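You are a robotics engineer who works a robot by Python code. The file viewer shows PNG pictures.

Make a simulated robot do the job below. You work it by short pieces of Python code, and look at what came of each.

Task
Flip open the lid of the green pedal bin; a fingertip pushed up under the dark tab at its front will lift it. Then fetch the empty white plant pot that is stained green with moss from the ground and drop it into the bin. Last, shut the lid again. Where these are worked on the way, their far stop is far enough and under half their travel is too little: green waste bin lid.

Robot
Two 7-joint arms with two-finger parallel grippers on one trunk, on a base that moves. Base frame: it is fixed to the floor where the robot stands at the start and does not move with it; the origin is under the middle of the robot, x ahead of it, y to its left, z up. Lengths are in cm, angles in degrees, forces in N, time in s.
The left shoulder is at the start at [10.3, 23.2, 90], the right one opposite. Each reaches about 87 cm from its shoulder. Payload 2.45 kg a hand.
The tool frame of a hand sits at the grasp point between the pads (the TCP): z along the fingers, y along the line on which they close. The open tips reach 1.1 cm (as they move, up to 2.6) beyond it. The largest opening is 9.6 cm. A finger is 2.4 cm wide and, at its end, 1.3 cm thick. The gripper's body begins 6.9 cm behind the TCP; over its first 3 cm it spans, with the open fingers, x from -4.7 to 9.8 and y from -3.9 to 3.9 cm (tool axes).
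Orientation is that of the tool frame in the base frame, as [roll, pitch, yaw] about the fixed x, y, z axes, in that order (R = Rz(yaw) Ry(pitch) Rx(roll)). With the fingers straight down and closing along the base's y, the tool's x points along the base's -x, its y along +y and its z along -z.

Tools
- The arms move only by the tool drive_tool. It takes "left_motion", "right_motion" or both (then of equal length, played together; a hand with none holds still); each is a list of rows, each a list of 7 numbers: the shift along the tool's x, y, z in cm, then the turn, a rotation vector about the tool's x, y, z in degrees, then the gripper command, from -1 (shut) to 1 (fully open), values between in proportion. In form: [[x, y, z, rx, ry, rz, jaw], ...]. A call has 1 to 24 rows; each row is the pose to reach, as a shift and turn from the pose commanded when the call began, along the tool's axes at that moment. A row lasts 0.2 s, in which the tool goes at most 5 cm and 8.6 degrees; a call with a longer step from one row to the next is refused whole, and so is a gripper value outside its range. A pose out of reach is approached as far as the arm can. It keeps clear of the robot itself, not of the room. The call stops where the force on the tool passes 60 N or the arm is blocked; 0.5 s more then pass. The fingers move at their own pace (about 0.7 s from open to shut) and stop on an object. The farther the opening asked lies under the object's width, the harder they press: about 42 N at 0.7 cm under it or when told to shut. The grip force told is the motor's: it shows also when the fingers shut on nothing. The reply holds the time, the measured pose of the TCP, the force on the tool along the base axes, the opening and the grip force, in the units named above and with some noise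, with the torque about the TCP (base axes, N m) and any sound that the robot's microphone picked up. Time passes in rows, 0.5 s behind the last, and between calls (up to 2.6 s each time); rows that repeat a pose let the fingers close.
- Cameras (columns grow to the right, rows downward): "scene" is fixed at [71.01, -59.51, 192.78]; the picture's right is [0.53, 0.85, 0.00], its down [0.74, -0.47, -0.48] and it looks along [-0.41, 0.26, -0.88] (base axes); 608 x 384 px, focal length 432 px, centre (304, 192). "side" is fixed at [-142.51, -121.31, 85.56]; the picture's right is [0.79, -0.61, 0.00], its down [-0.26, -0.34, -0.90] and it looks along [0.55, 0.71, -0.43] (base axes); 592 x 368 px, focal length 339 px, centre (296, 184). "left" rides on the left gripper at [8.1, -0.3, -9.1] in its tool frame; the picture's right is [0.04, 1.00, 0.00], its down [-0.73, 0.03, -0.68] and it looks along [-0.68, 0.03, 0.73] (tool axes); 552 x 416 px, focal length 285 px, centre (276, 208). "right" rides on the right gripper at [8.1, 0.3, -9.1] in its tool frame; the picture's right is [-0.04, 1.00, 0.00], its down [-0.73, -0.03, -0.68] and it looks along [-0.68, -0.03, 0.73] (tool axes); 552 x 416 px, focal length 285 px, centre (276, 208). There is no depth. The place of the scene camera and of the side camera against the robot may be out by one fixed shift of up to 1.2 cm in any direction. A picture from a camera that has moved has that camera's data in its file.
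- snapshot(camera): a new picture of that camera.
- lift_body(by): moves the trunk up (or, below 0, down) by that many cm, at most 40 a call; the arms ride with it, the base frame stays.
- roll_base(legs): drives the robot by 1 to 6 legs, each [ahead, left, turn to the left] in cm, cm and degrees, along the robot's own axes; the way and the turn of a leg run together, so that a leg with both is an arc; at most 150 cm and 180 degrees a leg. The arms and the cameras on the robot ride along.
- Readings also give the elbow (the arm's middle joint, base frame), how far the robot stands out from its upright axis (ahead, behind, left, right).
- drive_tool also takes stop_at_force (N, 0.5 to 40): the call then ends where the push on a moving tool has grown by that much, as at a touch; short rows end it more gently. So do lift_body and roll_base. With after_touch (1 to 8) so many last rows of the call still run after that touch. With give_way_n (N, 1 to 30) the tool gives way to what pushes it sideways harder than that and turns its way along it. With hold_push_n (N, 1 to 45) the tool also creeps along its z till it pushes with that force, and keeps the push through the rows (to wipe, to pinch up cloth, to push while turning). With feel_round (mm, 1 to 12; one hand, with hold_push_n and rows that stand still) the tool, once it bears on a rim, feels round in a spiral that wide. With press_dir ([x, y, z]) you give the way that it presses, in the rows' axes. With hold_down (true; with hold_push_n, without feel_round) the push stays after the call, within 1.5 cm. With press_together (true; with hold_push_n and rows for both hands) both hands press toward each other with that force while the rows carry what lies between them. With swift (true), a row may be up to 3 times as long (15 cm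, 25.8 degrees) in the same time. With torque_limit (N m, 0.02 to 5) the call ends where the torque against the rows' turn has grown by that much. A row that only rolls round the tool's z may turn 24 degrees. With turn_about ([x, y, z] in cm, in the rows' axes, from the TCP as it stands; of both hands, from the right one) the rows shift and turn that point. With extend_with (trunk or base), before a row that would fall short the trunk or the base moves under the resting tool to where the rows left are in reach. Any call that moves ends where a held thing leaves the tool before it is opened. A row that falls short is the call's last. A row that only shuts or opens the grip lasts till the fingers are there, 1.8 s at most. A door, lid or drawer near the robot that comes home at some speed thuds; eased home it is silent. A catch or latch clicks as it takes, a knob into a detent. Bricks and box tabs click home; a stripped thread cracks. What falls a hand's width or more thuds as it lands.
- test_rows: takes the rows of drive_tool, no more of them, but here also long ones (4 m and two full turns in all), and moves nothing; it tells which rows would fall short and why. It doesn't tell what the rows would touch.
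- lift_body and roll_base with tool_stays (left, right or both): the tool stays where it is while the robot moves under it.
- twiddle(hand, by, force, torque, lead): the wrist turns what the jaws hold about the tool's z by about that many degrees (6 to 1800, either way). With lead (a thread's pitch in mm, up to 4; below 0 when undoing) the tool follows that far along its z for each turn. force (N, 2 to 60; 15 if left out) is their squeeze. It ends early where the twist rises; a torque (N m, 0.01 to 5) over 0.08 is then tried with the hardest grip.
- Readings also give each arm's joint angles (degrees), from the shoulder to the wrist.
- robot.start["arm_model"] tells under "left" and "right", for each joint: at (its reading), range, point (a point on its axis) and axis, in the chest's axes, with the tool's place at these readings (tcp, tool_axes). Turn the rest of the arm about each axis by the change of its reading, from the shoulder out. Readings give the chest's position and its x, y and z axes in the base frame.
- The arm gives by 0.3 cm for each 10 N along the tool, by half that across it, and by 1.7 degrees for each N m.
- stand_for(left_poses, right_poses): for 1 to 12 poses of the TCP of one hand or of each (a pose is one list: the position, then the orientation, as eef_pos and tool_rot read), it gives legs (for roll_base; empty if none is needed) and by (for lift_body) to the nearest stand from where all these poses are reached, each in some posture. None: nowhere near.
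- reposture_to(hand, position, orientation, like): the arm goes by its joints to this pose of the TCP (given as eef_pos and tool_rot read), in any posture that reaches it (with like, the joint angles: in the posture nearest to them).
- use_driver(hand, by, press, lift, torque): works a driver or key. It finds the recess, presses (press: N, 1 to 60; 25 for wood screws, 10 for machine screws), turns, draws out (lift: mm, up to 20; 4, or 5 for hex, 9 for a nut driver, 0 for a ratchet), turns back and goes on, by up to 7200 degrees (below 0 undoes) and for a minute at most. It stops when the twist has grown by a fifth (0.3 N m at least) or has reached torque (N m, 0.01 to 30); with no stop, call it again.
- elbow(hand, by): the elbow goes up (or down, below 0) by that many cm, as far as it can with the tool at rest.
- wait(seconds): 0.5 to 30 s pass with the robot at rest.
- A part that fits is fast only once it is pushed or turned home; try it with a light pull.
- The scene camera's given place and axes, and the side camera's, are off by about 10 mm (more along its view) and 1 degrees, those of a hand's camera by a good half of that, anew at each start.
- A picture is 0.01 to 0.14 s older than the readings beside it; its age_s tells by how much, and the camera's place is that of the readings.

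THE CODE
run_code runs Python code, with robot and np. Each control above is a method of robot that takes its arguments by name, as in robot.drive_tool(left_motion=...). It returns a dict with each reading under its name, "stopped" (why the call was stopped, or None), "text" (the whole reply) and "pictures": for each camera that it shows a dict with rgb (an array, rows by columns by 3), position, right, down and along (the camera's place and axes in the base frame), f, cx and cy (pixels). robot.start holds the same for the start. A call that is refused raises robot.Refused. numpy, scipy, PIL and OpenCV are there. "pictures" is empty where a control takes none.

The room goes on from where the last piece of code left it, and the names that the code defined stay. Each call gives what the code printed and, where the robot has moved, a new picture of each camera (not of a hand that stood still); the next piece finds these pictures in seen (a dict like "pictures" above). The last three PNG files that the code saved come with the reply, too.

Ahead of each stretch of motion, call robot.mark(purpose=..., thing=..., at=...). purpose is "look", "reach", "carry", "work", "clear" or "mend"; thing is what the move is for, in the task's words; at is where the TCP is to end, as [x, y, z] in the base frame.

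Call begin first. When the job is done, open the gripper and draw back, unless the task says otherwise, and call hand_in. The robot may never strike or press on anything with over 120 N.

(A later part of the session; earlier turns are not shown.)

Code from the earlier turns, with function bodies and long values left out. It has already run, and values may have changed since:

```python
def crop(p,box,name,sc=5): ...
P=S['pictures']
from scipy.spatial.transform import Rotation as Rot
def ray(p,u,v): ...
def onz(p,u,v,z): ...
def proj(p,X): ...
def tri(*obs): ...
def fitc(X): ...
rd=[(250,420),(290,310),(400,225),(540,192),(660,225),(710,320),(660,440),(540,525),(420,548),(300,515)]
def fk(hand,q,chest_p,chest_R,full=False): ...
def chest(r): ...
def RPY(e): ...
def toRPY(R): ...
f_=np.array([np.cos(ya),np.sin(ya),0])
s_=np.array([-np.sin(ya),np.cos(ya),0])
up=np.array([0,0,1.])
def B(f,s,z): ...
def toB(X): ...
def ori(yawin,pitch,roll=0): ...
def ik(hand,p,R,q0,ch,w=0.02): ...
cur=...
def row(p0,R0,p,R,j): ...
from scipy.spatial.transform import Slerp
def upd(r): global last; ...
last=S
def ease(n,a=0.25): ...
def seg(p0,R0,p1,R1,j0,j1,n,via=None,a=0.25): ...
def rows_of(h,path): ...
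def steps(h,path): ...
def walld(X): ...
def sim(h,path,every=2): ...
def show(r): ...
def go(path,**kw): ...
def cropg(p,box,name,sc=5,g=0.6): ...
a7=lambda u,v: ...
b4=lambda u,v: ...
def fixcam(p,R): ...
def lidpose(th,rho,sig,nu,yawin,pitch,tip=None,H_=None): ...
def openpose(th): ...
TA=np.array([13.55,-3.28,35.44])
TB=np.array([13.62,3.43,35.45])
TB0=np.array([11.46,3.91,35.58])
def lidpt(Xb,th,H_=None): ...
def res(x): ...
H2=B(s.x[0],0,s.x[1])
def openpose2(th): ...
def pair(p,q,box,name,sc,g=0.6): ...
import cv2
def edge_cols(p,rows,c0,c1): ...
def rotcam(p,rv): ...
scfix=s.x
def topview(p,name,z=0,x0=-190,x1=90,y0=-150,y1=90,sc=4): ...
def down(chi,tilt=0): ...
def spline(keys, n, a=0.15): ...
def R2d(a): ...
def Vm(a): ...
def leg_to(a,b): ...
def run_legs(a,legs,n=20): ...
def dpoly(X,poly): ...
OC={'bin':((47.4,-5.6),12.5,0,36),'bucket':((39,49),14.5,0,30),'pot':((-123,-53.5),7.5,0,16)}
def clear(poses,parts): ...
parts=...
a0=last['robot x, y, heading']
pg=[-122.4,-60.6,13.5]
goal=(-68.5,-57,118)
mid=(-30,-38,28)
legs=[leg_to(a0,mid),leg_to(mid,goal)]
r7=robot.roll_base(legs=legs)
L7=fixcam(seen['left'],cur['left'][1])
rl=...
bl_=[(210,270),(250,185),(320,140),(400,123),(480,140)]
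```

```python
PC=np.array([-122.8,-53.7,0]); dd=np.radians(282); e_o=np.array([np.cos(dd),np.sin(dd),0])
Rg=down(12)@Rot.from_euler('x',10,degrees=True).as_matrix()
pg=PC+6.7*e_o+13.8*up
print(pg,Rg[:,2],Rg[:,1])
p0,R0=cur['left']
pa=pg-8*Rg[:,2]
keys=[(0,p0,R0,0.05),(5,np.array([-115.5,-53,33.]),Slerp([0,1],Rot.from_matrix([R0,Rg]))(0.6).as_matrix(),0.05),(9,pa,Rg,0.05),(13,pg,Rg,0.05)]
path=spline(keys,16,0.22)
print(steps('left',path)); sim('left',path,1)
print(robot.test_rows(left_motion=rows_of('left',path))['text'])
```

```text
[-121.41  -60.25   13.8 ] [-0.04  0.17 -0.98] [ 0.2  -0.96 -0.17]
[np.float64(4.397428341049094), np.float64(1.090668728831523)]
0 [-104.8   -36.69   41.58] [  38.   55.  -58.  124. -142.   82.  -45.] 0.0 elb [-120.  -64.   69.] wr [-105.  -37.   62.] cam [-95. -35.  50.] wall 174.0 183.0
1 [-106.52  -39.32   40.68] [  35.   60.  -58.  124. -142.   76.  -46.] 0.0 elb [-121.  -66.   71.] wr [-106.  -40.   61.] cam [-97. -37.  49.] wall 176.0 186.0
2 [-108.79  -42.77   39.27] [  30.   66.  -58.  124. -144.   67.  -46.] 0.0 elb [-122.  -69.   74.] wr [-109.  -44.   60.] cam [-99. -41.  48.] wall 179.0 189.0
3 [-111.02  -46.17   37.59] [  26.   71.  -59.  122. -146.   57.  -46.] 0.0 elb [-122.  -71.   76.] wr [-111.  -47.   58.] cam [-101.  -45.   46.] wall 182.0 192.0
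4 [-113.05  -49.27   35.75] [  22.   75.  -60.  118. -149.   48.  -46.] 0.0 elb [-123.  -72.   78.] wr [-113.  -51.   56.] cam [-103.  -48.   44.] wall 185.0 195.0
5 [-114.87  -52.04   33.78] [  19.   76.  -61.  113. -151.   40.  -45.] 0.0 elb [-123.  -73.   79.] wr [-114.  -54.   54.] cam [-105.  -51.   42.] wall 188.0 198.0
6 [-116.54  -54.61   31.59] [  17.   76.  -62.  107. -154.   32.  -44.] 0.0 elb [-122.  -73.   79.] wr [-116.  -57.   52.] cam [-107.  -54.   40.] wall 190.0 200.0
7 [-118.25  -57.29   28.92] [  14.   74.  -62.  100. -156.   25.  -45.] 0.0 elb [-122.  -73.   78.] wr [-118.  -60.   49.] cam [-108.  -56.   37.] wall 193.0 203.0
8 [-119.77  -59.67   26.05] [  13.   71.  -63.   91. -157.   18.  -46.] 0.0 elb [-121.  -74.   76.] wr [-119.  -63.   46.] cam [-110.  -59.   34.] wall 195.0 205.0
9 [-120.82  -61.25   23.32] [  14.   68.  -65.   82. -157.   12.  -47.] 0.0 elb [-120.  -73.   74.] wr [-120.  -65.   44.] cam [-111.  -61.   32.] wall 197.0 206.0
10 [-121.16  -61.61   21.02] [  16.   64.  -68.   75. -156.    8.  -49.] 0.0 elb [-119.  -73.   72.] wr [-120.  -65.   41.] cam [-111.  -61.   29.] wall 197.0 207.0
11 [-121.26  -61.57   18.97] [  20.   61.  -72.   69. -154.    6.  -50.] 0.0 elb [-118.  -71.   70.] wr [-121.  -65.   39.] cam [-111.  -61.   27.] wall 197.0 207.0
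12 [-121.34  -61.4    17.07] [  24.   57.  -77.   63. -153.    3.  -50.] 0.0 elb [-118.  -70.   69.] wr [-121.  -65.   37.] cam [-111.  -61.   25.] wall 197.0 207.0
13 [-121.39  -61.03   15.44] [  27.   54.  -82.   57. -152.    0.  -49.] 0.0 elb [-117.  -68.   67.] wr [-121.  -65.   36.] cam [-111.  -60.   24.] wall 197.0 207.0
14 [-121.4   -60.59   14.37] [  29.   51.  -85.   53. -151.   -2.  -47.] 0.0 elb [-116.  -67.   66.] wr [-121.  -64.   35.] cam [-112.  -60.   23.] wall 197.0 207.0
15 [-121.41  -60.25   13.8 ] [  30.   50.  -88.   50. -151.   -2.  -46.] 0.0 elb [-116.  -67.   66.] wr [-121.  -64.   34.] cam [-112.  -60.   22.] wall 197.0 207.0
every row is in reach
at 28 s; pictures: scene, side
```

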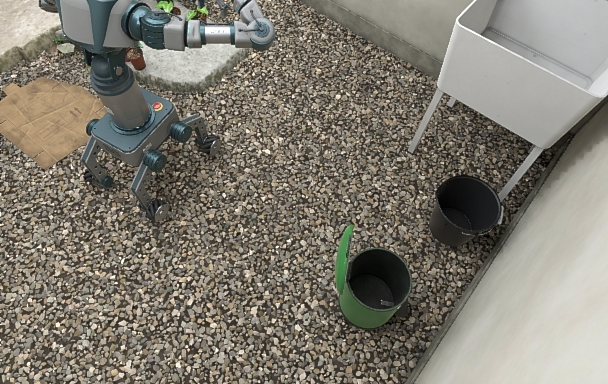

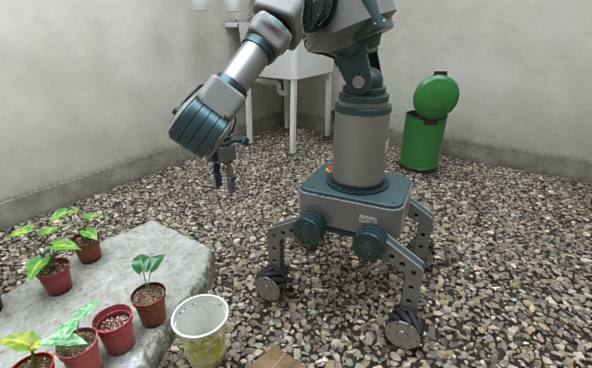

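```python
robot.mark(purpose='reach',thing='empty white plant pot stained green with moss',at=[float(x) for x in pg])
r8=go(path)
```

```text
stopped None
time 31.9
left_eef_pos [-121.34, -60.42, 13.77]
left_tool_rot [-170.0, -0.1, 11.7]
left_ft_force [0.1, 0.5, -0.2]
left_torque [-0.01, 0.02, 0.01]
left_finger_gap 5.1
left_grip_force 0.2
left_joint angles [30.8, 49.9, -89.0, 50.5, -136.7, -2.9, -59.6]
left_elbow [-116.29, -66.73, 65.85]
right_eef_pos [-64.86, -11.23, 79.3]
robot x, y, heading [-67.66, -56.23, 117.5]
chest position [-72.05, -48.43, 90.56]
trunk travel left (down, up) [-7.4, 49.2]
stands out [43.3, 30.6, 55.7, 58.5]
>> left joints allow a turn about the tool's z of: [130.0, -260.0]
at 32 s; pictures: scene, left, side
```

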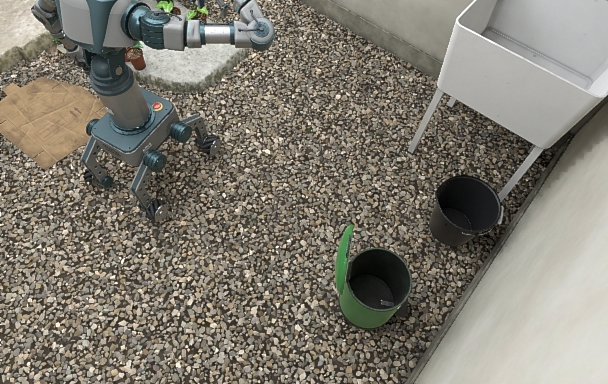

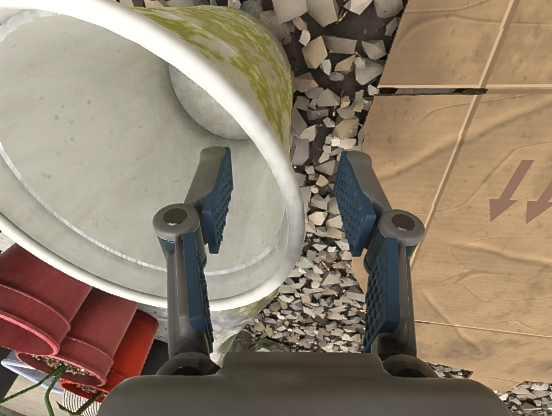

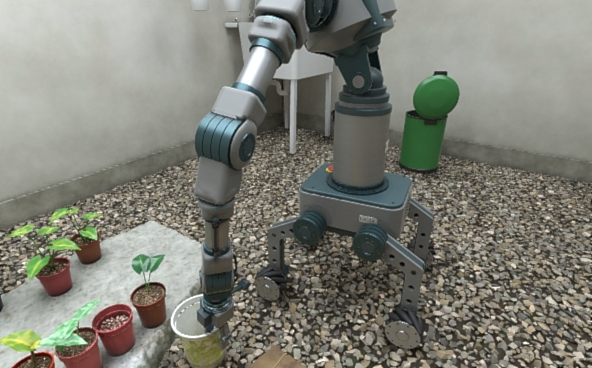

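```python
r9=robot.drive_tool(left_motion=[[0,0,0,0,0,0,-1]]);upd(r9);show(r9)
```

```text
stopped None
time 32.9
left_eef_pos [-121.45, -60.36, 13.91]
left_tool_rot [-169.8, -0.1, 11.8]
left_ft_force [-0.3, -0.2, 0.2]
left_torque [0.08, -0.04, 0.01]
left_finger_gap 0.81
left_grip_force 41.2
left_joint angles [30.7, 50.1, -88.8, 50.6, -136.5, -3.1, -59.8]
left_elbow [-116.13, -66.45, 65.96]
right_eef_pos [-64.86, -11.23, 79.3]
robot x, y, heading [-67.66, -56.23, 117.5]
chest position [-72.05, -48.43, 90.56]
trunk travel left (down, up) [-7.4, 49.2]
stands out [43.3, 30.6, 55.8, 58.5]
>> left_mean force: [0.4, 0.33, 0.27]
>> right_mean force: [-0.2, -0.2, -0.1]
>> left joints allow a turn about the tool's z of: [130.0, -260.0]
at 33 s; pictures: scene, left, side
```

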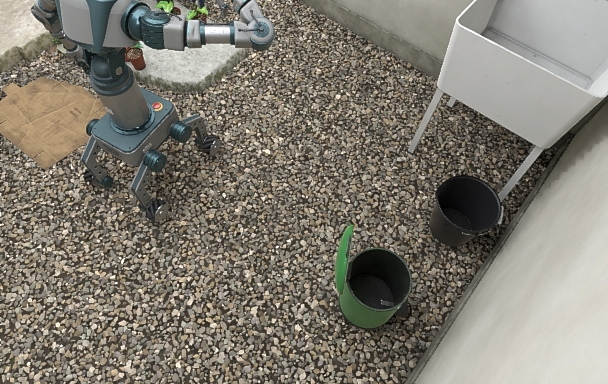

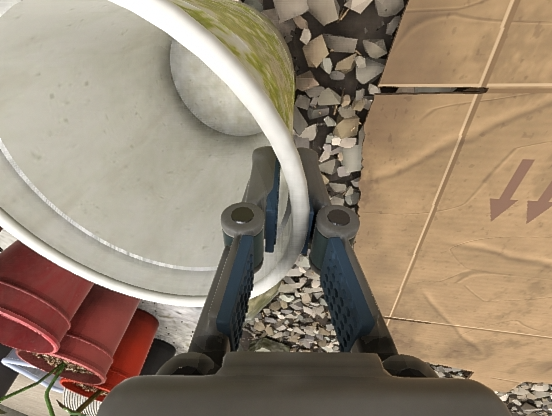

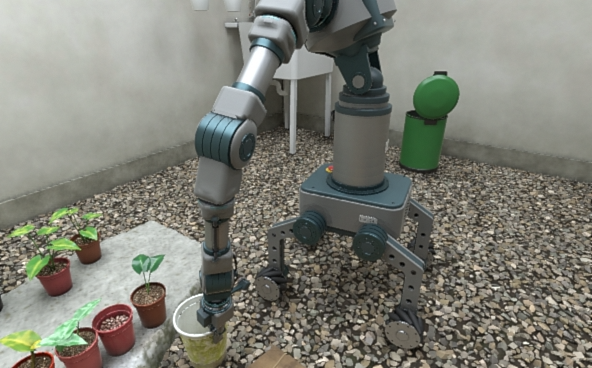

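```python
p0,R0=cur['left']
potc_t=R0.T@(PC+15.8*up-p0); potax_t=R0.T@up
print(potc_t,potax_t)
def W(xyz,a=None):
    a=last['robot x, y, heading'] if a is None else a
    return np.r_[np.array(a[:2])+R2d(a[2])@np.array(xyz[:2]),xyz[2]]
def Rz(a): return Rot.from_euler('z',a,degrees=True).as_matrix()
def toRob(X,a=None):
    a=last['robot x, y, heading'] if a is None else a
    return np.r_[R2d(-a[2])@(X[:2]-np.array(a[:2])),X[2]]
keys=[(0,p0,R0,-1),(4,W([22.5,48,28]),Rz(-2)@R0,-1),(10,W([32,36,46]),Rz(-24)@R0,-1),(15.5,W([47,22,54]),Rz(-50)@R0,-1)]
path=spline(keys,18,0.2)
print(steps('left',path)); sim('left',path,3)
for p,R,j in path[::2]+path[-1:]:
    c=p+R@potc_t; print(toRob(c),'bottom z',round(c[2]-15.8,1),'to plant',round(np.linalg.norm(c[:2]-[-129,-35]),1))
print(robot.test_rows(left_motion=rows_of('left',path))['text'])
```

```text
[ 0.04 -7.02 -0.66] [ 0.   -0.18 -0.98]
[np.float64(4.172431987489628), np.float64(4.586712192346004)]
0 [-121.44  -60.34   15.32] [  28.   53.  -84.   56. -138.    0.  -61.] 0.0 elb [-117.  -68.   67.] wr [-121.  -64.   36.] cam [-112.  -60.   24.] wall 197.0 207.0
3 [-120.97  -59.23   24.33] [  14.   68.  -63.   85. -151.   14.  -54.] 0.0 elb [-120.  -73.   75.] wr [-120.  -63.   45.] cam [-111.  -59.   33.] wall 196.0 206.0
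6 [-119.36  -55.79   34.07] [  13.   83.  -60.  108. -153.   23.  -53.] 0.0 elb [-123.  -73.   83.] wr [-119.  -59.   54.] cam [-110.  -57.   42.] wall 194.0 204.0
9 [-115.83  -48.18   43.06] [  20.   88.  -54.  126. -140.   38.  -67.] 0.0 elb [-124.  -73.   86.] wr [-116.  -52.   63.] cam [-106.  -51.   51.] wall 189.0 199.0
12 [-112.71  -39.41   49.03] [  34.   79.  -48.  131. -126.   60.  -84.] 0.0 elb [-124.  -70.   82.] wr [-114.  -43.   69.] cam [-104.  -44.   57.] wall 185.0 194.0
15 [-109.88  -28.9    53.09] [  52.   60.  -49.  125. -120.   82.  -97.] 0.0 elb [-124.  -62.   74.] wr [-112.  -32.   73.] cam [-103.  -36.   61.] wall 181.0 189.0
17 [-108.88  -24.7    54.  ] [  58.   52.  -51.  119. -119.   87. -102.] 0.0 elb [-123.  -57.   72.] wr [-111.  -28.   74.] cam [-102.  -32.   62.] wall 179.0 187.0
[27.72 47.7  17.21] bottom z 1.4 to plant 19.7
[28.05 47.17 22.84] bottom z 7.0 to plant 19.3
[28.9  45.98 29.47] bottom z 13.7 to plant 18.3
[30.43 42.81 35.96] bottom z 20.2 to plant 16.8
[33.26 37.81 42.21] bottom z 26.4 to plant 15.5
[36.66 32.42 47.26] bottom z 31.5 to plant 16.1
[40.29 27.17 50.92] bottom z 35.1 to plant 18.7
[44.71 21.56 53.91] bottom z 38.1 to plant 23.2
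[48.73 16.93 55.6 ] bottom z 39.8 to plant 27.7
[49.76 15.79 55.89] bottom z 40.1 to plant 28.9
every row is in reach
at 33 s; pictures: scene, side
```

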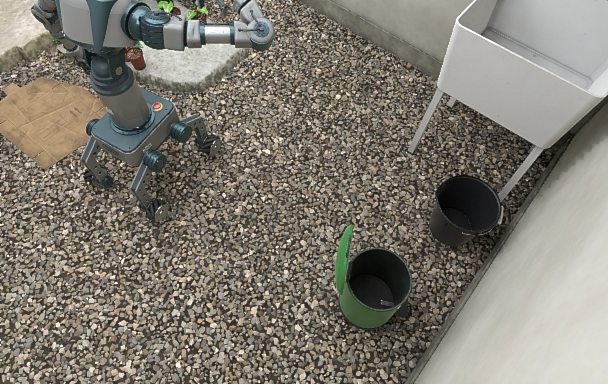

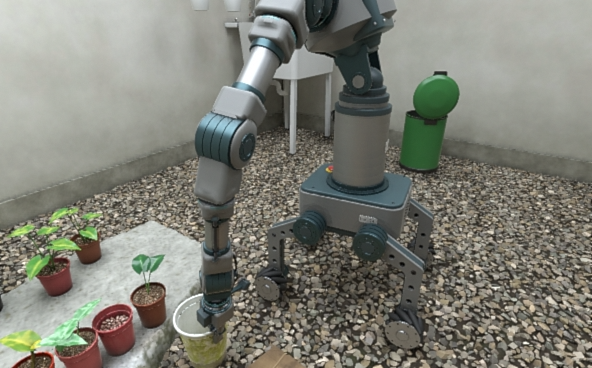

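```python
robot.mark(purpose='carry',thing='empty white plant pot stained green with moss',at=[47.0,-0.5,30.0])
r10=go(path)
```

```text
stopped None
time 37.6
left_eef_pos [-108.92, -24.54, 53.73]
left_tool_rot [-170.3, -0.3, -38.1]
left_ft_force [-1.3, -0.7, -0.7]
left_torque [-0.03, 0.05, 0.0]
left_finger_gap 0.81
left_grip_force 41.1
left_joint angles [54.1, 50.0, -45.5, 120.0, -121.2, 90.4, -102.9]
left_elbow [-121.81, -57.16, 70.75]
right_eef_pos [-64.8, -11.19, 79.27]
robot x, y, heading [-67.66, -56.23, 117.5]
chest position [-72.03, -48.32, 90.68]
trunk travel left (down, up) [-7.4, 49.2]
stands out [51.5, 30.5, 56.1, 58.6]
>> left joints allow a turn about the tool's z of: [70.0, -290.0]
at 38 s; pictures: scene, left, side
```

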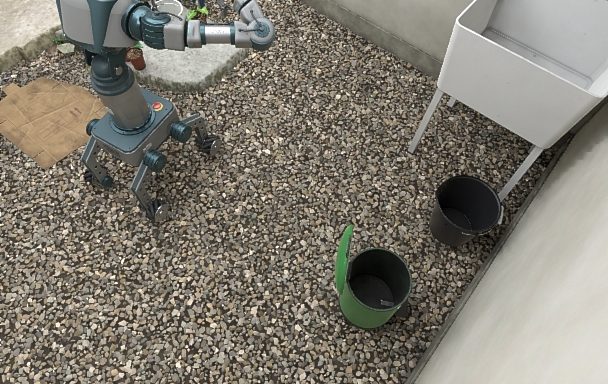

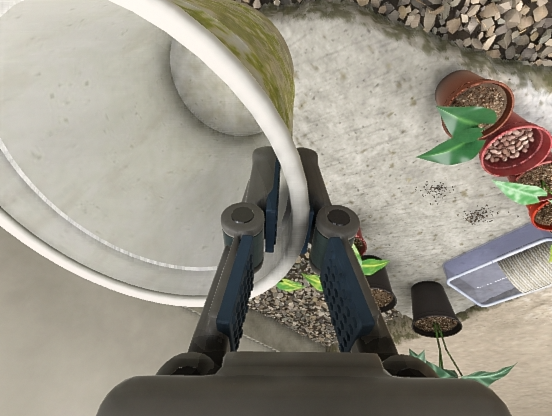

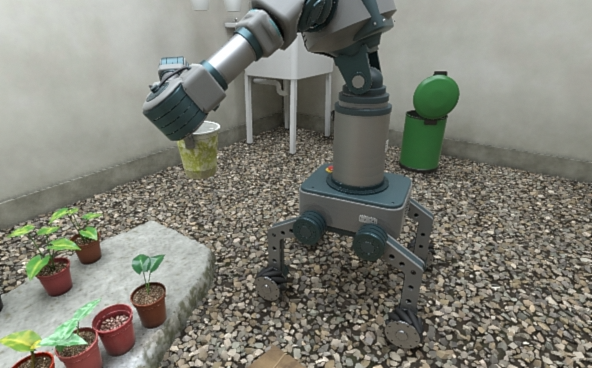

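```python
SCn=rotcam(seen['scene'],scfix)
print('sink top corner',onz(SCn,455,22,85),onz(SCn,600,98,85),'bottom corner',onz(SCn,438,88,53))
p0,R0=cur['left']
el=toRob(np.array(last['left_elbow'])); pc_=toRob(p0+R0@potc_t); cam=toRob(p0+R0@np.array([9,0,-9])); hd=toRob(p0)
print(el,pc_,cam,hd)
parts2=dict(parts); parts2.update(Lelb=(tuple(el[:2]),7.5,63,79),Lhand=(tuple(hd[:2]+[-1,2]),7,52,82),Lcam=(tuple(cam[:2]),2.5,60,65),pot=(tuple(pc_[:2]),7.4,40,56))
OC.pop('pot',None)
a0=last['robot x, y, heading']
for goal in [(0,0,0),(-1,-1,0)]:
  for mid in [(-30,-38,28),(-30,-35,35),(-33,-34,30),(-30,-38,38),(-35,-38,32)]:
    legs=[leg_to(a0,mid),leg_to(mid,goal)]
    c=clear(run_legs(a0,legs),parts2); c2=clear(run_legs(a0,legs),{k:parts2[k] for k in ('pot',)})
    print(goal,mid,c,c2['lid'])
```

```text
sink top corner [-7.48 59.05 85.  ] [44.77 75.59 85.  ] bottom corner [-3.71 59.98 53.  ]
[24.18 48.46 70.75] [49.94 15.75 55.56] [38.38 19.65 62.65] [47.16 21.97 53.73]
(0, 0, 0) (-30, -38, 28) {'sink': (9.9, 'Lelb'), 'slab': (12.4, 'FL'), 'card': (16.8, 'RL'), 'wall': (12.3, 'pot'), 'lid': (8.3, 'FR'), 'bin': (4.1, 'pot'), 'bucket': (12.6, 'FL')} (10.0, 'pot')
(0, 0, 0) (-30, -35, 35) {'sink': (8.8, 'Lelb'), 'slab': (12.3, 'FL'), 'card': (16.9, 'FL'), 'wall': (12.3, 'pot'), 'lid': (8.3, 'FR'), 'bin': (4.3, 'pot'), 'bucket': (12.6, 'FL')} (15.8, 'pot')
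(0, 0, 0) (-33, -34, 30) {'sink': (9.2, 'Lelb'), 'slab': (11.6, 'FL'), 'card': (16.1, 'RL'), 'wall': (12.3, 'pot'), 'lid': (8.3, 'FR'), 'bin': (4.3, 'pot'), 'bucket': (12.6, 'FL')} (14.2, 'pot')
(0, 0, 0) (-30, -38, 38) {'sink': (8.8, 'Lelb'), 'slab': (13.1, 'FL'), 'card': (16.7, 'FL'), 'wall': (12.3, 'pot'), 'lid': (8.3, 'FR'), 'bin': (4.3, 'pot'), 'bucket': (12.6, 'FL')} (15.9, 'pot')
(0, 0, 0) (-35, -38, 32) {'sink': (9.4, 'Lelb'), 'slab': (12.3, 'FL'), 'card': (16.3, 'RL'), 'wall': (12.3, 'pot'), 'lid': (8.3, 'FR'), 'bin': (4.3, 'pot'), 'bucket': (12.6, 'FL')} (13.8, 'pot')
(-1, -1, 0) (-30, -38, 28) {'sink': (10.6, 'Lelb'), 'slab': (12.4, 'FL'), 'card': (16.8, 'RL'), 'wall': (13.5, 'pot'), 'lid': (9.5, 'FR'), 'bin': (4.0, 'pot'), 'bucket': (14.0, 'FL')} (9.8, 'pot')
(-1, -1, 0) (-30, -35, 35) {'sink': (9.4, 'Lelb'), 'slab': (12.3, 'FL'), 'card': (16.9, 'FL'), 'wall': (13.5, 'pot'), 'lid': (9.5, 'FR'), 'bin': (4.0, 'pot'), 'bucket': (14.0, 'FL')} (15.4, 'pot')
(-1, -1, 0) (-33, -34, 30) {'sink': (9.8, 'Lelb'), 'slab': (11.6, 'FL'), 'card': (16.1, 'RL'), 'wall': (13.5, 'pot'), 'lid': (9.5, 'FR'), 'bin': (4.0, 'pot'), 'bucket': (14.0, 'FL')} (13.8, 'pot')
(-1, -1, 0) (-30, -38, 38) {'sink': (9.5, 'Lelb'), 'slab': (13.1, 'FL'), 'card': (16.7, 'FL'), 'wall': (13.5, 'pot'), 'lid': (9.5, 'FR'), 'bin': (4.0, 'pot'), 'bucket': (14.0, 'FL')} (15.4, 'pot')
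(-1, -1, 0) (-35, -38, 32) {'sink': (10.0, 'Lelb'), 'slab': (12.3, 'FL'), 'card': (16.3, 'RL'), 'wall': (13.5, 'pot'), 'lid': (9.5, 'FR'), 'bin': (4.0, 'pot'), 'bucket': (14.0, 'FL')} (13.3, 'pot')
at 38 s; pictures: none, as the robot has not moved
```

```python
mid=(-33,-37,32); goal=(0,-0.5,0)
legs=[leg_to(a0,mid),leg_to(mid,goal)]
r11=robot.roll_base(legs=legs);upd(r11);show(r11)
```

```text
stopped None
time 44.5
left_eef_pos [47.39, 19.99, 53.66]
left_tool_rot [-170.0, -0.1, -155.9]
left_ft_force [-0.3, -0.2, -0.8]
left_torque [0.07, 0.01, 0.0]
left_finger_gap 0.81
left_grip_force 41.1
left_joint angles [53.9, 50.2, -45.4, 120.2, -121.2, 90.0, -103.0]
left_elbow [24.57, 46.79, 70.8]
right_eef_pos [38.56, -25.27, 79.33]
robot x, y, heading [0.06, -1.55, -0.5]
chest position [9.07, -1.5, 90.7]
trunk travel left (down, up) [-7.5, 49.1]
stands out [51.5, 30.0, 56.2, 58.6]
>> cut short: leg 1
at 44 s; pictures: scene, right, left, side
```

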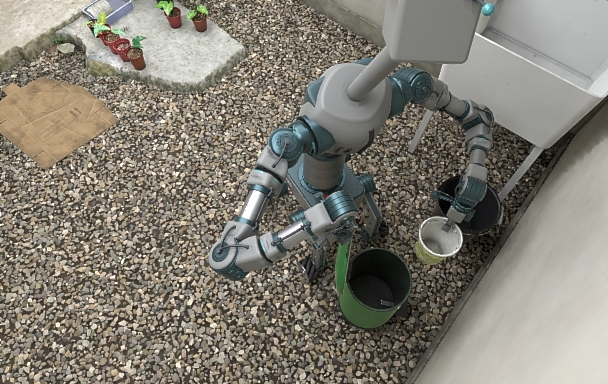

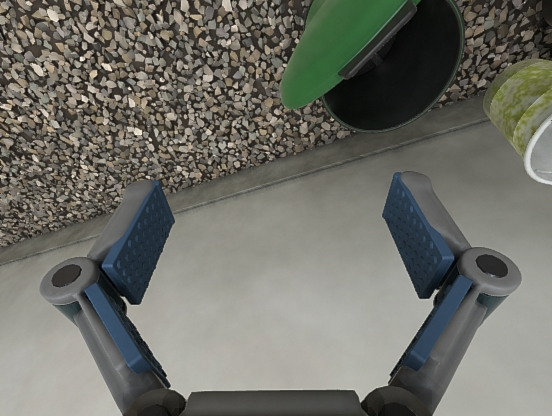

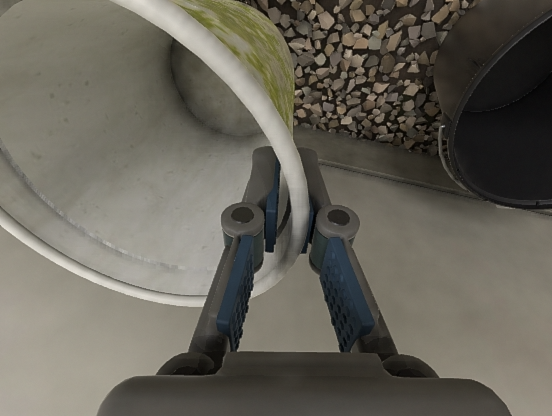

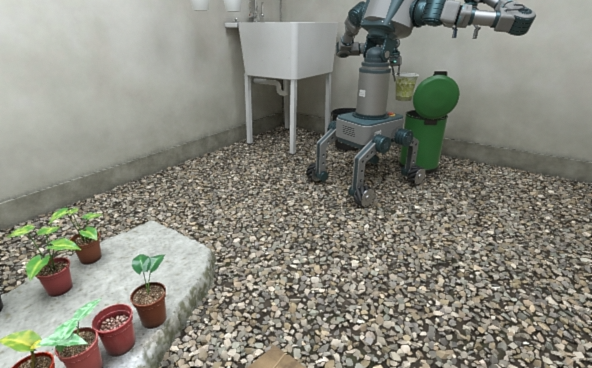

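```python
Rr=seen['right']
cropg(Rr,(270,0,490,160),'a.png',5,0.55)
# compare ground positions between the start picture and now
def ground(p,x0=45,x1=85,y0=-60,y1=-20,sc=8):
    X,Y=np.meshgrid(np.arange(x0,x1,1/sc),np.arange(y0,y1,1/sc));uv=proj(p,np.stack([X,Y,0*X],-1)).astype(np.float32)
    return cv2.remap(p['rgb'],uv[...,0],uv[...,1],cv2.INTER_CUBIC).mean(-1).astype(np.float32)
g0=ground(P['right']);g1=ground(Rr)
sh,resp=cv2.phaseCorrelate(g0,g1,cv2.createHanningWindow(g0.shape[::-1],cv2.CV_32F));print(np.array(sh)/8,resp)
for th in (94,95,96): print(th,[(proj(Rr,lidpt(X,th,H2))-[270,0])*5 for X in (TA,TB,TB0)])
```

```text
[0.08 0.27] 0.8272000926733017
94 [array([396.25, 385.31]), array([728.7 ,  51.47]), array([708.71,   4.9 ])]
95 [array([379.84, 367.5 ]), array([712.24,  28.27]), array([694.3 , -15.48])]
96 [array([363.16, 349.35]), array([695.38,   4.67]), array([679.57, -36.14])]
at 44 s; pictures: a.png
```

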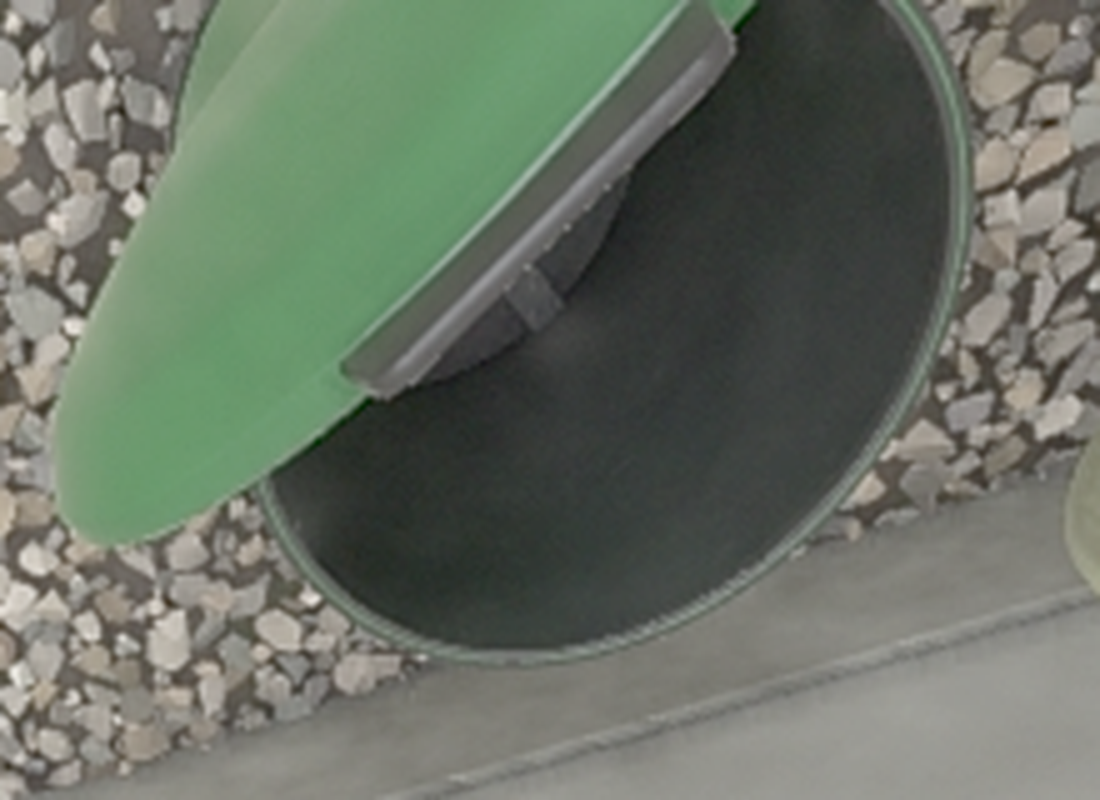

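```python
ri=[(280,500),(330,590),(430,640),(530,650),(650,625),(780,540),(890,410),(945,270),(950,150),(925,60),(885,0)]
print(fitc(np.array([onz(Rr,270+u/5,v/5,34.6) for u,v in ri])))
p0,R0=cur['left']
ho=R0[:,1].copy();ho[2]=0;ho/=np.linalg.norm(ho); hx=R0[:,0].copy()
cen=np.array([47.4,-5.7,0])-2.0*ho-1.0*hx; cen[2]=0
off=R0@potc_t
pd=np.r_[cen[:2]-off[:2],28.5]; ph=np.r_[pd[:2],51.5]
print(pd,off,R0@potax_t)
keys=[(0,p0,R0,-1),(4.5,np.r_[pd[:2]+0.22*(p0-pd)[:2],53.6],R0,-1),(7,np.r_[pd[:2]+0.01*(p0-pd)[:2],49.5],R0,-1),(9.5,np.r_[pd[:2],42],R0,-1),(14,pd,R0,-1)]
path=spline(keys,18,0.22)
print(steps('left',path)); sim('left',path,3)
for p,R,j in path:
    c=p+R@potc_t; b=c-15.8*(R@potax_t); cam=p+R@np.array([9.8,0,-9])
    print('bottom',toB(b),'r',round(np.hypot(*toB(b)[:2]),1),'cam',toB(cam))
print(robot.test_rows(left_motion=rows_of('left',path))['text'])
```

```text
(array([47.61, -5.65]), np.float64(11.86992001181486), np.float64(0.09433574297437512))
[46.39 -0.89 28.5 ] [ 2.74 -6.23  1.87] [ 0. -0.  1.]
[np.float64(3.308952093887434), np.float64(4.281275344549425e-15)]
0 [47.31 18.4  53.66] [  55.   48.  -47.  119. -122.   91. -102.] 0.0 elb [25. 46. 70.] wr [46. 22. 74.] cam [38. 16. 62.] wall 32.0 22.0
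3 [46.88  9.3  53.64] [  59.   34.  -53.  117. -129.   97.  -93.] 0.0 elb [29. 39. 67.] wr [45. 13. 74.] cam [37.  7. 62.] wall 35.0 25.0
6 [46.53  1.99 53.07] [  61.   23.  -58.  113. -134.   99.  -88.] 0.0 elb [31. 33. 65.] wr [45.  5. 73.] cam [37. -1. 61.] wall 37.0 28.0
9 [46.39 -0.8  47.15] [  58.   19.  -63.  104. -140.   92.  -90.] 0.0 elb [30. 30. 63.] wr [45.  2. 67.] cam [37. -3. 56.] wall 38.0 29.0
12 [46.39 -0.89 38.84] [  54.   18.  -66.   92. -145.   80.  -94.] 0.0 elb [29. 30. 62.] wr [45.  2. 59.] cam [37. -4. 47.] wall 38.0 29.0
15 [46.39 -0.89 31.17] [  52.   14.  -68.   78. -147.   68.  -99.] 0.0 elb [27. 27. 61.] wr [45.  2. 52.] cam [37. -4. 40.] wall 38.0 29.0
17 [46.39 -0.89 28.5 ] [  51.   12.  -68.   72. -147.   64. -100.] 0.0 elb [27. 26. 60.] wr [45.  2. 49.] cam [37. -4. 37.] wall 38.0 29.0
bottom [14.74 10.36 39.73] r 18.0 cam [ 8.9  21.76 62.54]
bottom [12.83  8.71 39.72] r 15.5 cam [ 6.98 20.11 62.54]
bottom [10.35  6.57 39.72] r 12.3 cam [ 4.5  17.97 62.53]
bottom [ 7.84  4.41 39.71] r 9.0 cam [ 2.   15.81 62.52]
bottom [ 5.68  2.55 39.69] r 6.2 cam [-0.16 13.94 62.51]
bottom [ 3.88  1.   39.67] r 4.0 cam [-1.96 12.39 62.48]
bottom [ 2.3  -0.36 39.13] r 2.3 cam [-3.54 11.03 61.95]
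bottom [ 0.92 -1.55 37.52] r 1.8 cam [-4.92  9.84 60.33]
bottom [ 0.27 -2.11 35.56] r 2.1 cam [-5.57  9.28 58.37]
bottom [ 0.18 -2.19 33.22] r 2.2 cam [-5.66  9.21 56.03]
bottom [ 0.13 -2.24 30.36] r 2.2 cam [-5.72  9.16 53.18]
bottom [ 0.11 -2.25 27.57] r 2.3 cam [-5.73  9.15 50.38]
bottom [ 0.11 -2.25 24.91] r 2.3 cam [-5.73  9.15 47.72]
bottom [ 0.11 -2.25 22.24] r 2.3 cam [-5.73  9.15 45.06]
bottom [ 0.11 -2.25 19.58] r 2.3 cam [-5.73  9.15 42.39]
bottom [ 0.11 -2.25 17.24] r 2.3 cam [-5.73  9.15 40.05]
bottom [ 0.11 -2.25 15.57] r 2.3 cam [-5.73  9.15 38.38]
bottom [ 0.11 -2.25 14.57] r 2.3 cam [-5.73  9.15 37.38]
every row is in reach
at 44 s; pictures: scene, side
```

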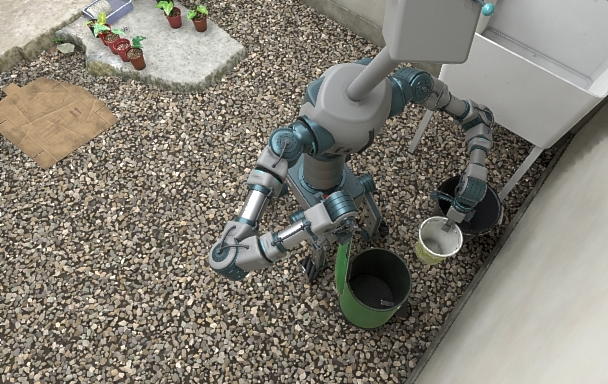

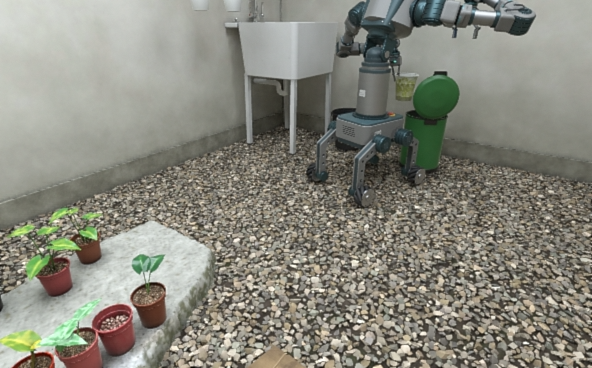

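```python
robot.mark(purpose='carry',thing='empty white plant pot stained green with moss',at=[float(x) for x in pd])
r12=go(path)
```

```text
stopped None
time 49.1
left_eef_pos [46.42, -1.14, 28.64]
left_tool_rot [-170.0, 0.0, -155.9]
left_ft_force [-0.9, -0.3, -0.8]
left_torque [0.06, 0.05, 0.03]
left_finger_gap 0.81
left_grip_force 41.1
left_joint angles [51.2, 12.7, -68.7, 73.4, -147.5, 64.6, -99.2]
left_elbow [27.22, 26.65, 60.19]
right_eef_pos [38.53, -25.39, 79.31]
robot x, y, heading [0.05, -1.54, -0.4]
chest position [9.24, -1.47, 90.69]
trunk travel left (down, up) [-7.5, 49.1]
stands out [50.7, 30.0, 35.8, 58.7]
>> left joints allow a turn about the tool's z of: [110.0, -290.0]
at 49 s; pictures: scene, left, side
```

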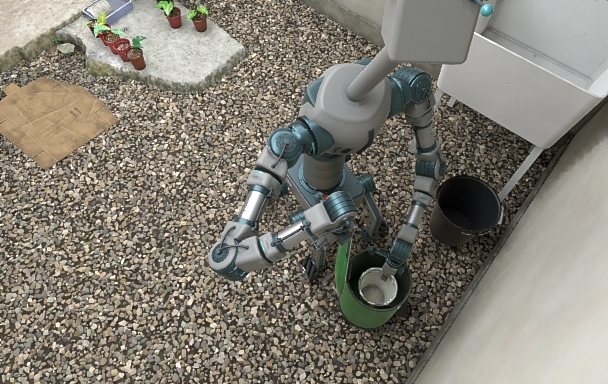

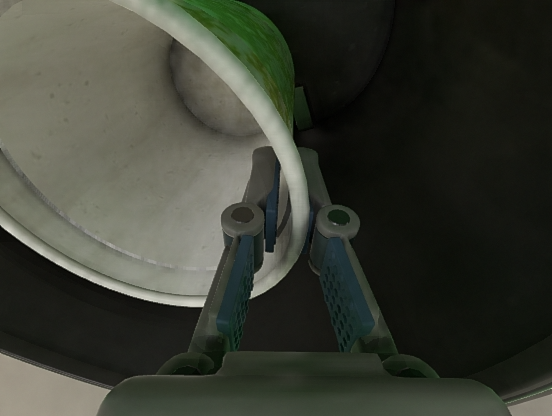

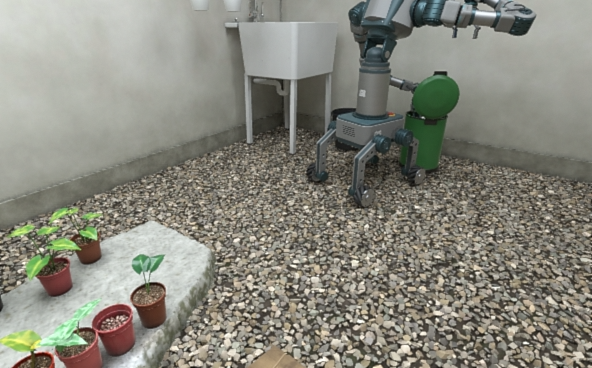

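```python
robot.mark(purpose='clear',thing='empty white plant pot stained green with moss',at=[float(x) for x in cur['left'][0]])
r13=robot.drive_tool(left_motion=[[0,0,0,0,0,0,0.05]]);upd(r13);show(r13)
```

```text
stopped None
time 49.9
left_eef_pos [46.47, -1.06, 28.68]
left_tool_rot [-170.2, -0.1, -155.9]
left_ft_force [-1.4, 0.2, 0.0]
left_torque [0.01, -0.02, 0.01]
left_finger_gap 4.94
left_grip_force 0.0
left_joint angles [51.3, 12.6, -68.7, 73.3, -147.4, 64.9, -99.2]
left_elbow [27.31, 26.29, 60.29]
right_eef_pos [38.53, -25.38, 79.31]
robot x, y, heading [0.05, -1.54, -0.4]
chest position [9.23, -1.47, 90.69]
trunk travel left (down, up) [-7.5, 49.1]
stands out [50.8, 30.0, 35.7, 58.7]
>> left_mean force: [-0.18, 0.24, -0.22]
>> right_mean force: [-0.31, -0.21, -0.09]
>> left joints allow a turn about the tool's z of: [110.0, -290.0]
>> heard: thud
at 50 s; pictures: scene, left, side
```

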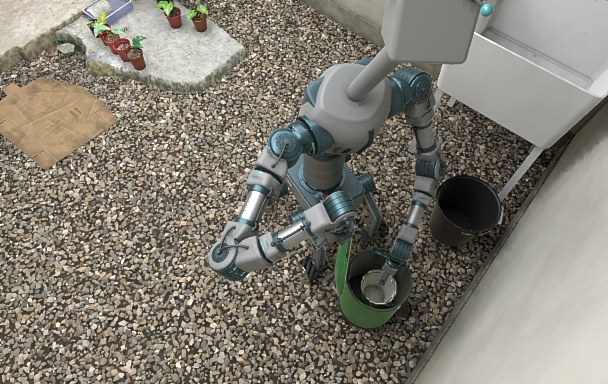

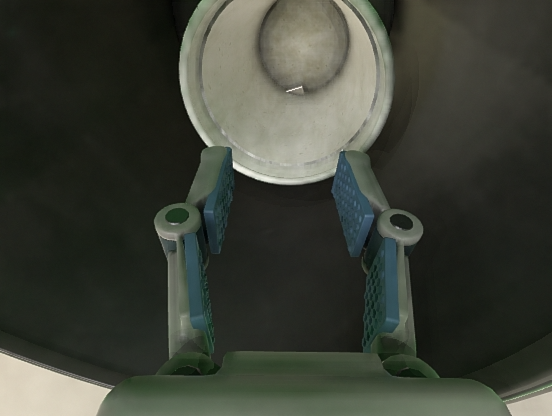

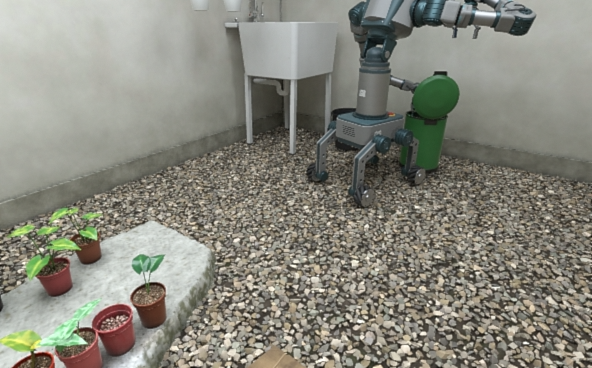

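```python
J4=-0.15   # about 4.1 cm
M=np.array([-1.15,0,2.1])
def closepose(th,nu=0.6,rho=25.3):
    pitch=np.interp(th,[0,20,95],[5,2,-20]); yawin=np.interp(th,[0,25],[12,9])
    sig=np.interp(th,[0,40],[0.3,-0.3])
    return lidpose(th,rho,sig,nu,yawin,pitch,tip=M,H_=H2)
pT,RT=closepose(95,rho=25.4)
p0,R0=cur['left']
sl=Slerp([0,1],Rot.from_matrix([R0,RT])); print(np.degrees(Rot.from_matrix(R0.T@RT).magnitude()))
keys=[(0,p0,R0,0.05),(3.2,np.array([46.6,-0.2,38.5]),sl(0.03).as_matrix(),0.05),(9,np.array([43.5,1,50.5]),sl(0.39).as_matrix(),J4),(14.5,B(-8.5,10.5,60),sl(0.76).as_matrix(),J4),(18.3,pT-5.5*RT[:,2],RT,J4),(21,pT,RT,J4)]
path=spline(keys,24,0.12)
print(steps('left',path)); sim('left',path,2)
hp=np.array([[x,y,z] for x in (-1.2,1.2) for y in (-3.8,-2.05,2.05,3.8) for z in (2.1,0)]+[[x,y,-3.5] for x in (-1.5,1.5) for y in (-4.6,4.6)]+[[x,y,z] for x in (-4.7,3) for y in (-3.9,3.9) for z in (-6.9,-12)]+[[9.8,y,z] for y in (-1.5,1.5) for z in (-7,-10.5)])
def lid_clear(p,R,th):
    X=p+hp@R.T; Rt=Rot.from_rotvec(-s_*np.radians(th)).as_matrix(); Y=(X-H2)@Rt
    rho,sig,nu=Y@f_,Y@s_,Y@up
    r=np.hypot(rho-12.45,sig)
    d=np.hypot(np.maximum(0,r-12.25),np.maximum(0,np.maximum(-0.7-nu,nu-3)))
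    dt=np.linalg.norm(np.maximum(0,np.c_[np.abs(rho-25.2)-0.95,np.abs(sig)-3.5,np.abs(nu-0.05)-0.25]),axis=1)
    Bb=np.array([toB(x) for x in X]); db=np.hypot(np.maximum(0,np.abs(np.hypot(Bb[:,0],Bb[:,1])-12.05)-0.25),np.maximum(0,Bb[:,2]-34.7))
    return round(d.min(),1),round(dt.min(),1),round(db.min(),1)
print([tuple(map(float,lid_clear(p,R,95))) for p,R,j in path])
print(robot.test_rows(left_motion=rows_of('left',path))['text'])
```

```text
109.8079647829869
[np.float64(3.0103509740301493), np.float64(6.931577596586331)]
0 [46.51 -0.94 30.04] [  52.   13.  -68.   75. -147.   66.  -99.] 0.0 elb [28. 27. 60.] wr [45.  2. 50.] cam [37. -4. 38.] wall 38.0 29.0
2 [46.59 -0.49 35.35] [  53.   17.  -66.   86. -144.   74.  -96.] 0.0 elb [28. 29. 61.] wr [45.  3. 56.] cam [37. -3. 44.] wall 38.0 28.0
4 [46.53 -0.01 40.29] [  53.   21.  -62.   96. -139.   78.  -92.] 0.0 elb [28. 32. 62.] wr [46.  5. 60.] cam [38. -3. 49.] wall 37.0 27.0
6 [45.81  0.5  44.38] [  49.   25.  -55.  103. -132.   77.  -86.] 0.0 elb [26. 34. 62.] wr [45.  9. 63.] cam [38. -2. 54.] wall 37.0 26.0
8 [44.55  0.9  48.04] [  45.   29.  -48.  110. -126.   75.  -80.] 0.0 elb [24. 36. 62.] wr [44. 12. 65.] cam [38. -1. 59.] wall 37.0 27.0
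10 [42.85  0.9  51.58] [  39.   31.  -42.  118. -122.   71.  -73.] 0.0 elb [21. 38. 61.] wr [42. 15. 67.] cam [37.  0. 63.] wall 37.0 28.0
12 [38.96 -0.56 55.25] [  30.   32.  -37.  127. -123.   65.  -62.] 0.0 elb [16. 38. 60.] wr [37. 15. 68.] cam [34.  0. 67.] wall 40.0 32.0
14 [34.98 -2.98 58.49] [  19.   28.  -35.  136. -129.   60.  -53.] 0.0 elb [11. 37. 59.] wr [31. 15. 69.] cam [31. -1. 71.] wall 43.0 38.0
16 [33.86 -5.46 60.74] [  11.   22.  -34.  138. -135.   54.  -47.] 0.0 elb [ 6. 33. 58.] wr [28. 13. 68.] cam [30. -2. 73.] wall 44.0 41.0
18 [33.74 -8.41 62.5 ] [   5.   14.  -35.  138. -140.   48.  -43.] 0.0 elb [ 2. 29. 57.] wr [26. 10. 68.] cam [30. -4. 74.] wall 44.0 45.0
20 [ 33.91 -11.58  62.89] [   1.    7.  -38.  134. -145.   43.  -43.] 0.0 elb [-0. 24. 57.] wr [25.  7. 67.] cam [31. -6. 74.] wall 45.0 47.0
22 [ 35.65 -14.56  62.26] [   4.    2.  -39.  129. -147.   43.  -43.] 0.0 elb [ 1. 21. 57.] wr [26.  4. 66.] cam [32. -9. 73.] wall 44.0 46.0
23 [ 36.17 -15.3   61.97] [   5.    1.  -39.  127. -147.   42.  -43.] 0.0 elb [ 2. 20. 57.] wr [27.  3. 66.] cam [ 33. -10.  73.] wall 44.0 46.0
[(5.7, 20.9, 1.5), (6.1, 18.9, 1.5), (6.6, 16.6, 2.7), (7.1, 14.7, 2.9), (7.8, 13.3, 3.8), (8.5, 12.6, 5.2), (9.2, 12.5, 6.8), (9.7, 12.0, 8.3), (10.1, 12.1, 9.9), (10.7, 12.5, 11.6), (11.5, 13.0, 13.3), (9.8, 13.3, 15.1), (7.5, 12.4, 17.0), (5.3, 10.3, 18.9), (3.9, 8.6, 20.8), (3.3, 7.3, 22.4), (2.7, 6.1, 23.7), (2.7, 4.7, 25.0), (2.6, 3.7, 25.5), (2.7, 2.4, 25.2), (2.3, 1.5, 24.9), (1.7, 1.6, 24.7), (1.1, 1.3, 24.3), (0.8, 1.1, 24.0)]
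every row is in reach
at 50 s; pictures: scene, side
```

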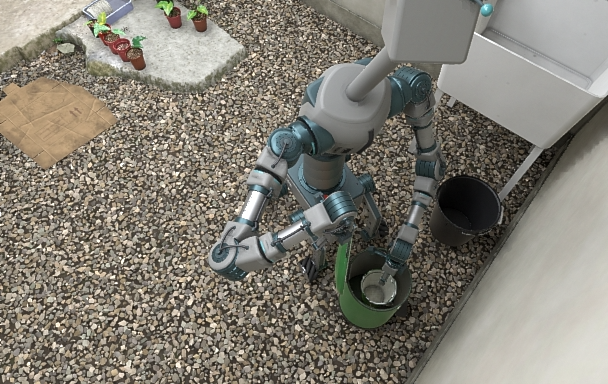

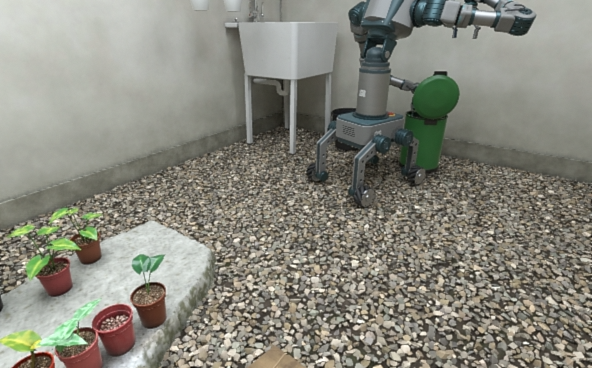

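```python
path=[(p,R,0.05 if i<6 else J4) for i,(p,R,j) in enumerate(path)]
robot.mark(purpose='reach',thing='green waste bin lid',at=[float(x) for x in pT])
r14=go(path)
```

```text
stopped None
time 55.7
left_eef_pos [36.23, -15.13, 61.89]
left_tool_rot [-170.0, -80.0, -73.2]
left_ft_force [0.0, -0.2, -0.5]
left_torque [0.0, -0.05, -0.04]
left_finger_gap 4.07
left_grip_force 0.1
left_joint angles [5.2, 1.7, -39.8, 127.8, -147.2, 41.8, -43.0]
left_elbow [1.93, 20.73, 56.81]
right_eef_pos [38.53, -25.38, 79.32]
robot x, y, heading [0.05, -1.54, -0.5]
chest position [9.09, -1.55, 90.73]
trunk travel left (down, up) [-7.5, 49.1]
stands out [43.3, 30.1, 30.1, 58.6]
>> left joints allow a turn about the tool's z of: [160.0, -40.0]
at 56 s; pictures: scene, left, side
```

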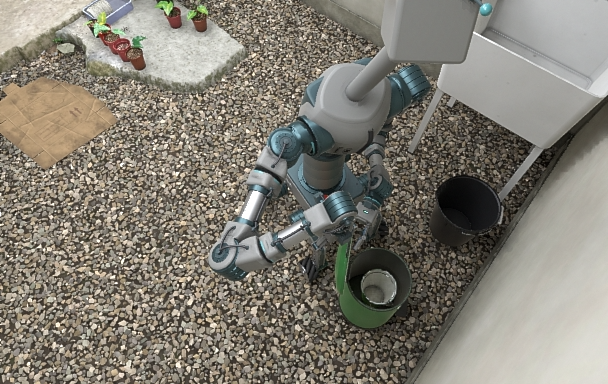

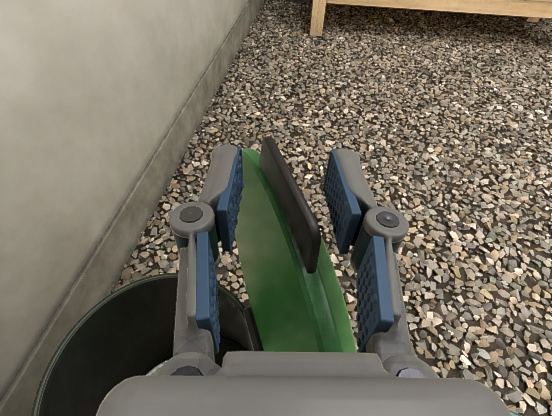

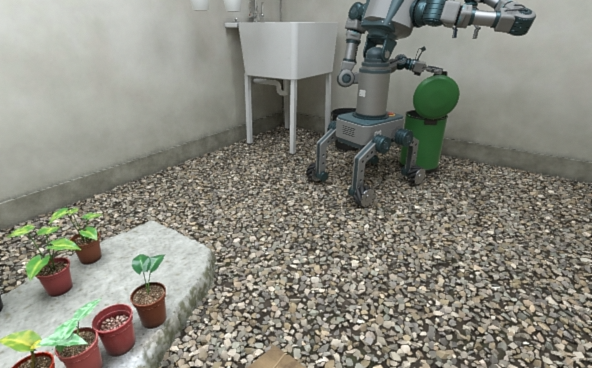

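```python
L14=fixcam(seen['left'],cur['left'][1])
cropg(L14,(170,110,390,290),'a.png',5)
p0,R0=cur['left']
for th in (95,95.5,96):
    print(th,[(proj(L14,lidpt(X,th,H2))-[170,110])*5 for X in (TA,TB,TB0)],[R0.T@(lidpt(X,th,H2)-p0) for X in (TB,TB0)])
ths=95-ease(20,0.2)*(95-12)
path=[(*closepose(t,rho=np.interp(t,[12,40,85,95],[25.25,25.15,25.15,25.3])),J4) for t in ths]
print(steps('left',path)); sim('left',path,3)
print(robot.test_rows(left_motion=rows_of('left',path))['text'])
```

```text
95 [array([441.66, 158.57]), array([685.12, 657.69]), array([677.47, 822.38])] [array([-0.87,  1.09, -1.49]), array([-3.08,  1.26, -1.59])]
95.5 [array([461.48, 155.86]), array([710.19, 651.32]), array([697.98, 816.49])] [array([-0.87,  1.3 , -1.42]), array([-3.08,  1.45, -1.52])]
96 [array([481.12, 153.33]), array([734.92, 645.15]), array([718.27, 810.74])] [array([-0.88,  1.51, -1.34]), array([-3.09,  1.65, -1.44])]
[np.float64(2.129306755330178), np.float64(4.6843086014163875)]
0 [ 36.73 -14.7   61.9 ] [   6.    2.  -39.  127. -145.   42.  -42.] 0.0 elb [ 2. 21. 57.] wr [27.  3. 65.] cam [34. -9. 73.] wall 43.0 45.0
3 [ 40.35 -10.83  61.53] [   8.    5.  -32.  125. -132.   39.  -38.] 0.0 elb [ 4. 23. 56.] wr [30.  7. 64.] cam [38. -3. 72.] wall 37.0 41.0
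6 [44.54 -6.36 59.86] [  11.    7.  -25.  120. -116.   36.  -36.] 0.0 elb [ 5. 25. 56.] wr [34. 11. 61.] cam [44.  2. 69.] wall 30.0 37.0
9 [48.35 -2.31 56.79] [  13.    8.  -19.  112. -102.   36.  -35.] 0.0 elb [ 7. 26. 56.] wr [37. 15. 58.] cam [49.  8. 65.] wall 24.0 33.0
12 [51.55  1.1  52.49] [ 15.   7. -13. 101. -91.  38. -34.] 0.0 elb [ 8. 25. 56.] wr [39. 18. 54.] cam [53. 12. 59.] wall 18.0 30.0
15 [53.85  3.83 47.22] [ 19.   6. -10.  89. -83.  42. -32.] 0.0 elb [10. 25. 56.] wr [41. 20. 49.] cam [56. 16. 52.] wall 14.0 27.0
18 [55.12  5.37 42.26] [ 23.   5.  -7.  75. -76.  47. -31.] 0.0 elb [13. 25. 56.] wr [43. 22. 44.] cam [58. 18. 45.] wall 12.0 25.0
19 [55.26  5.54 41.48] [ 24.   5.  -7.  72. -75.  48. -31.] 0.0 elb [14. 25. 56.] wr [43. 22. 43.] cam [58. 18. 44.] wall 12.0 25.0
every row is in reach
at 56 s; pictures: scene, side, a.png
```

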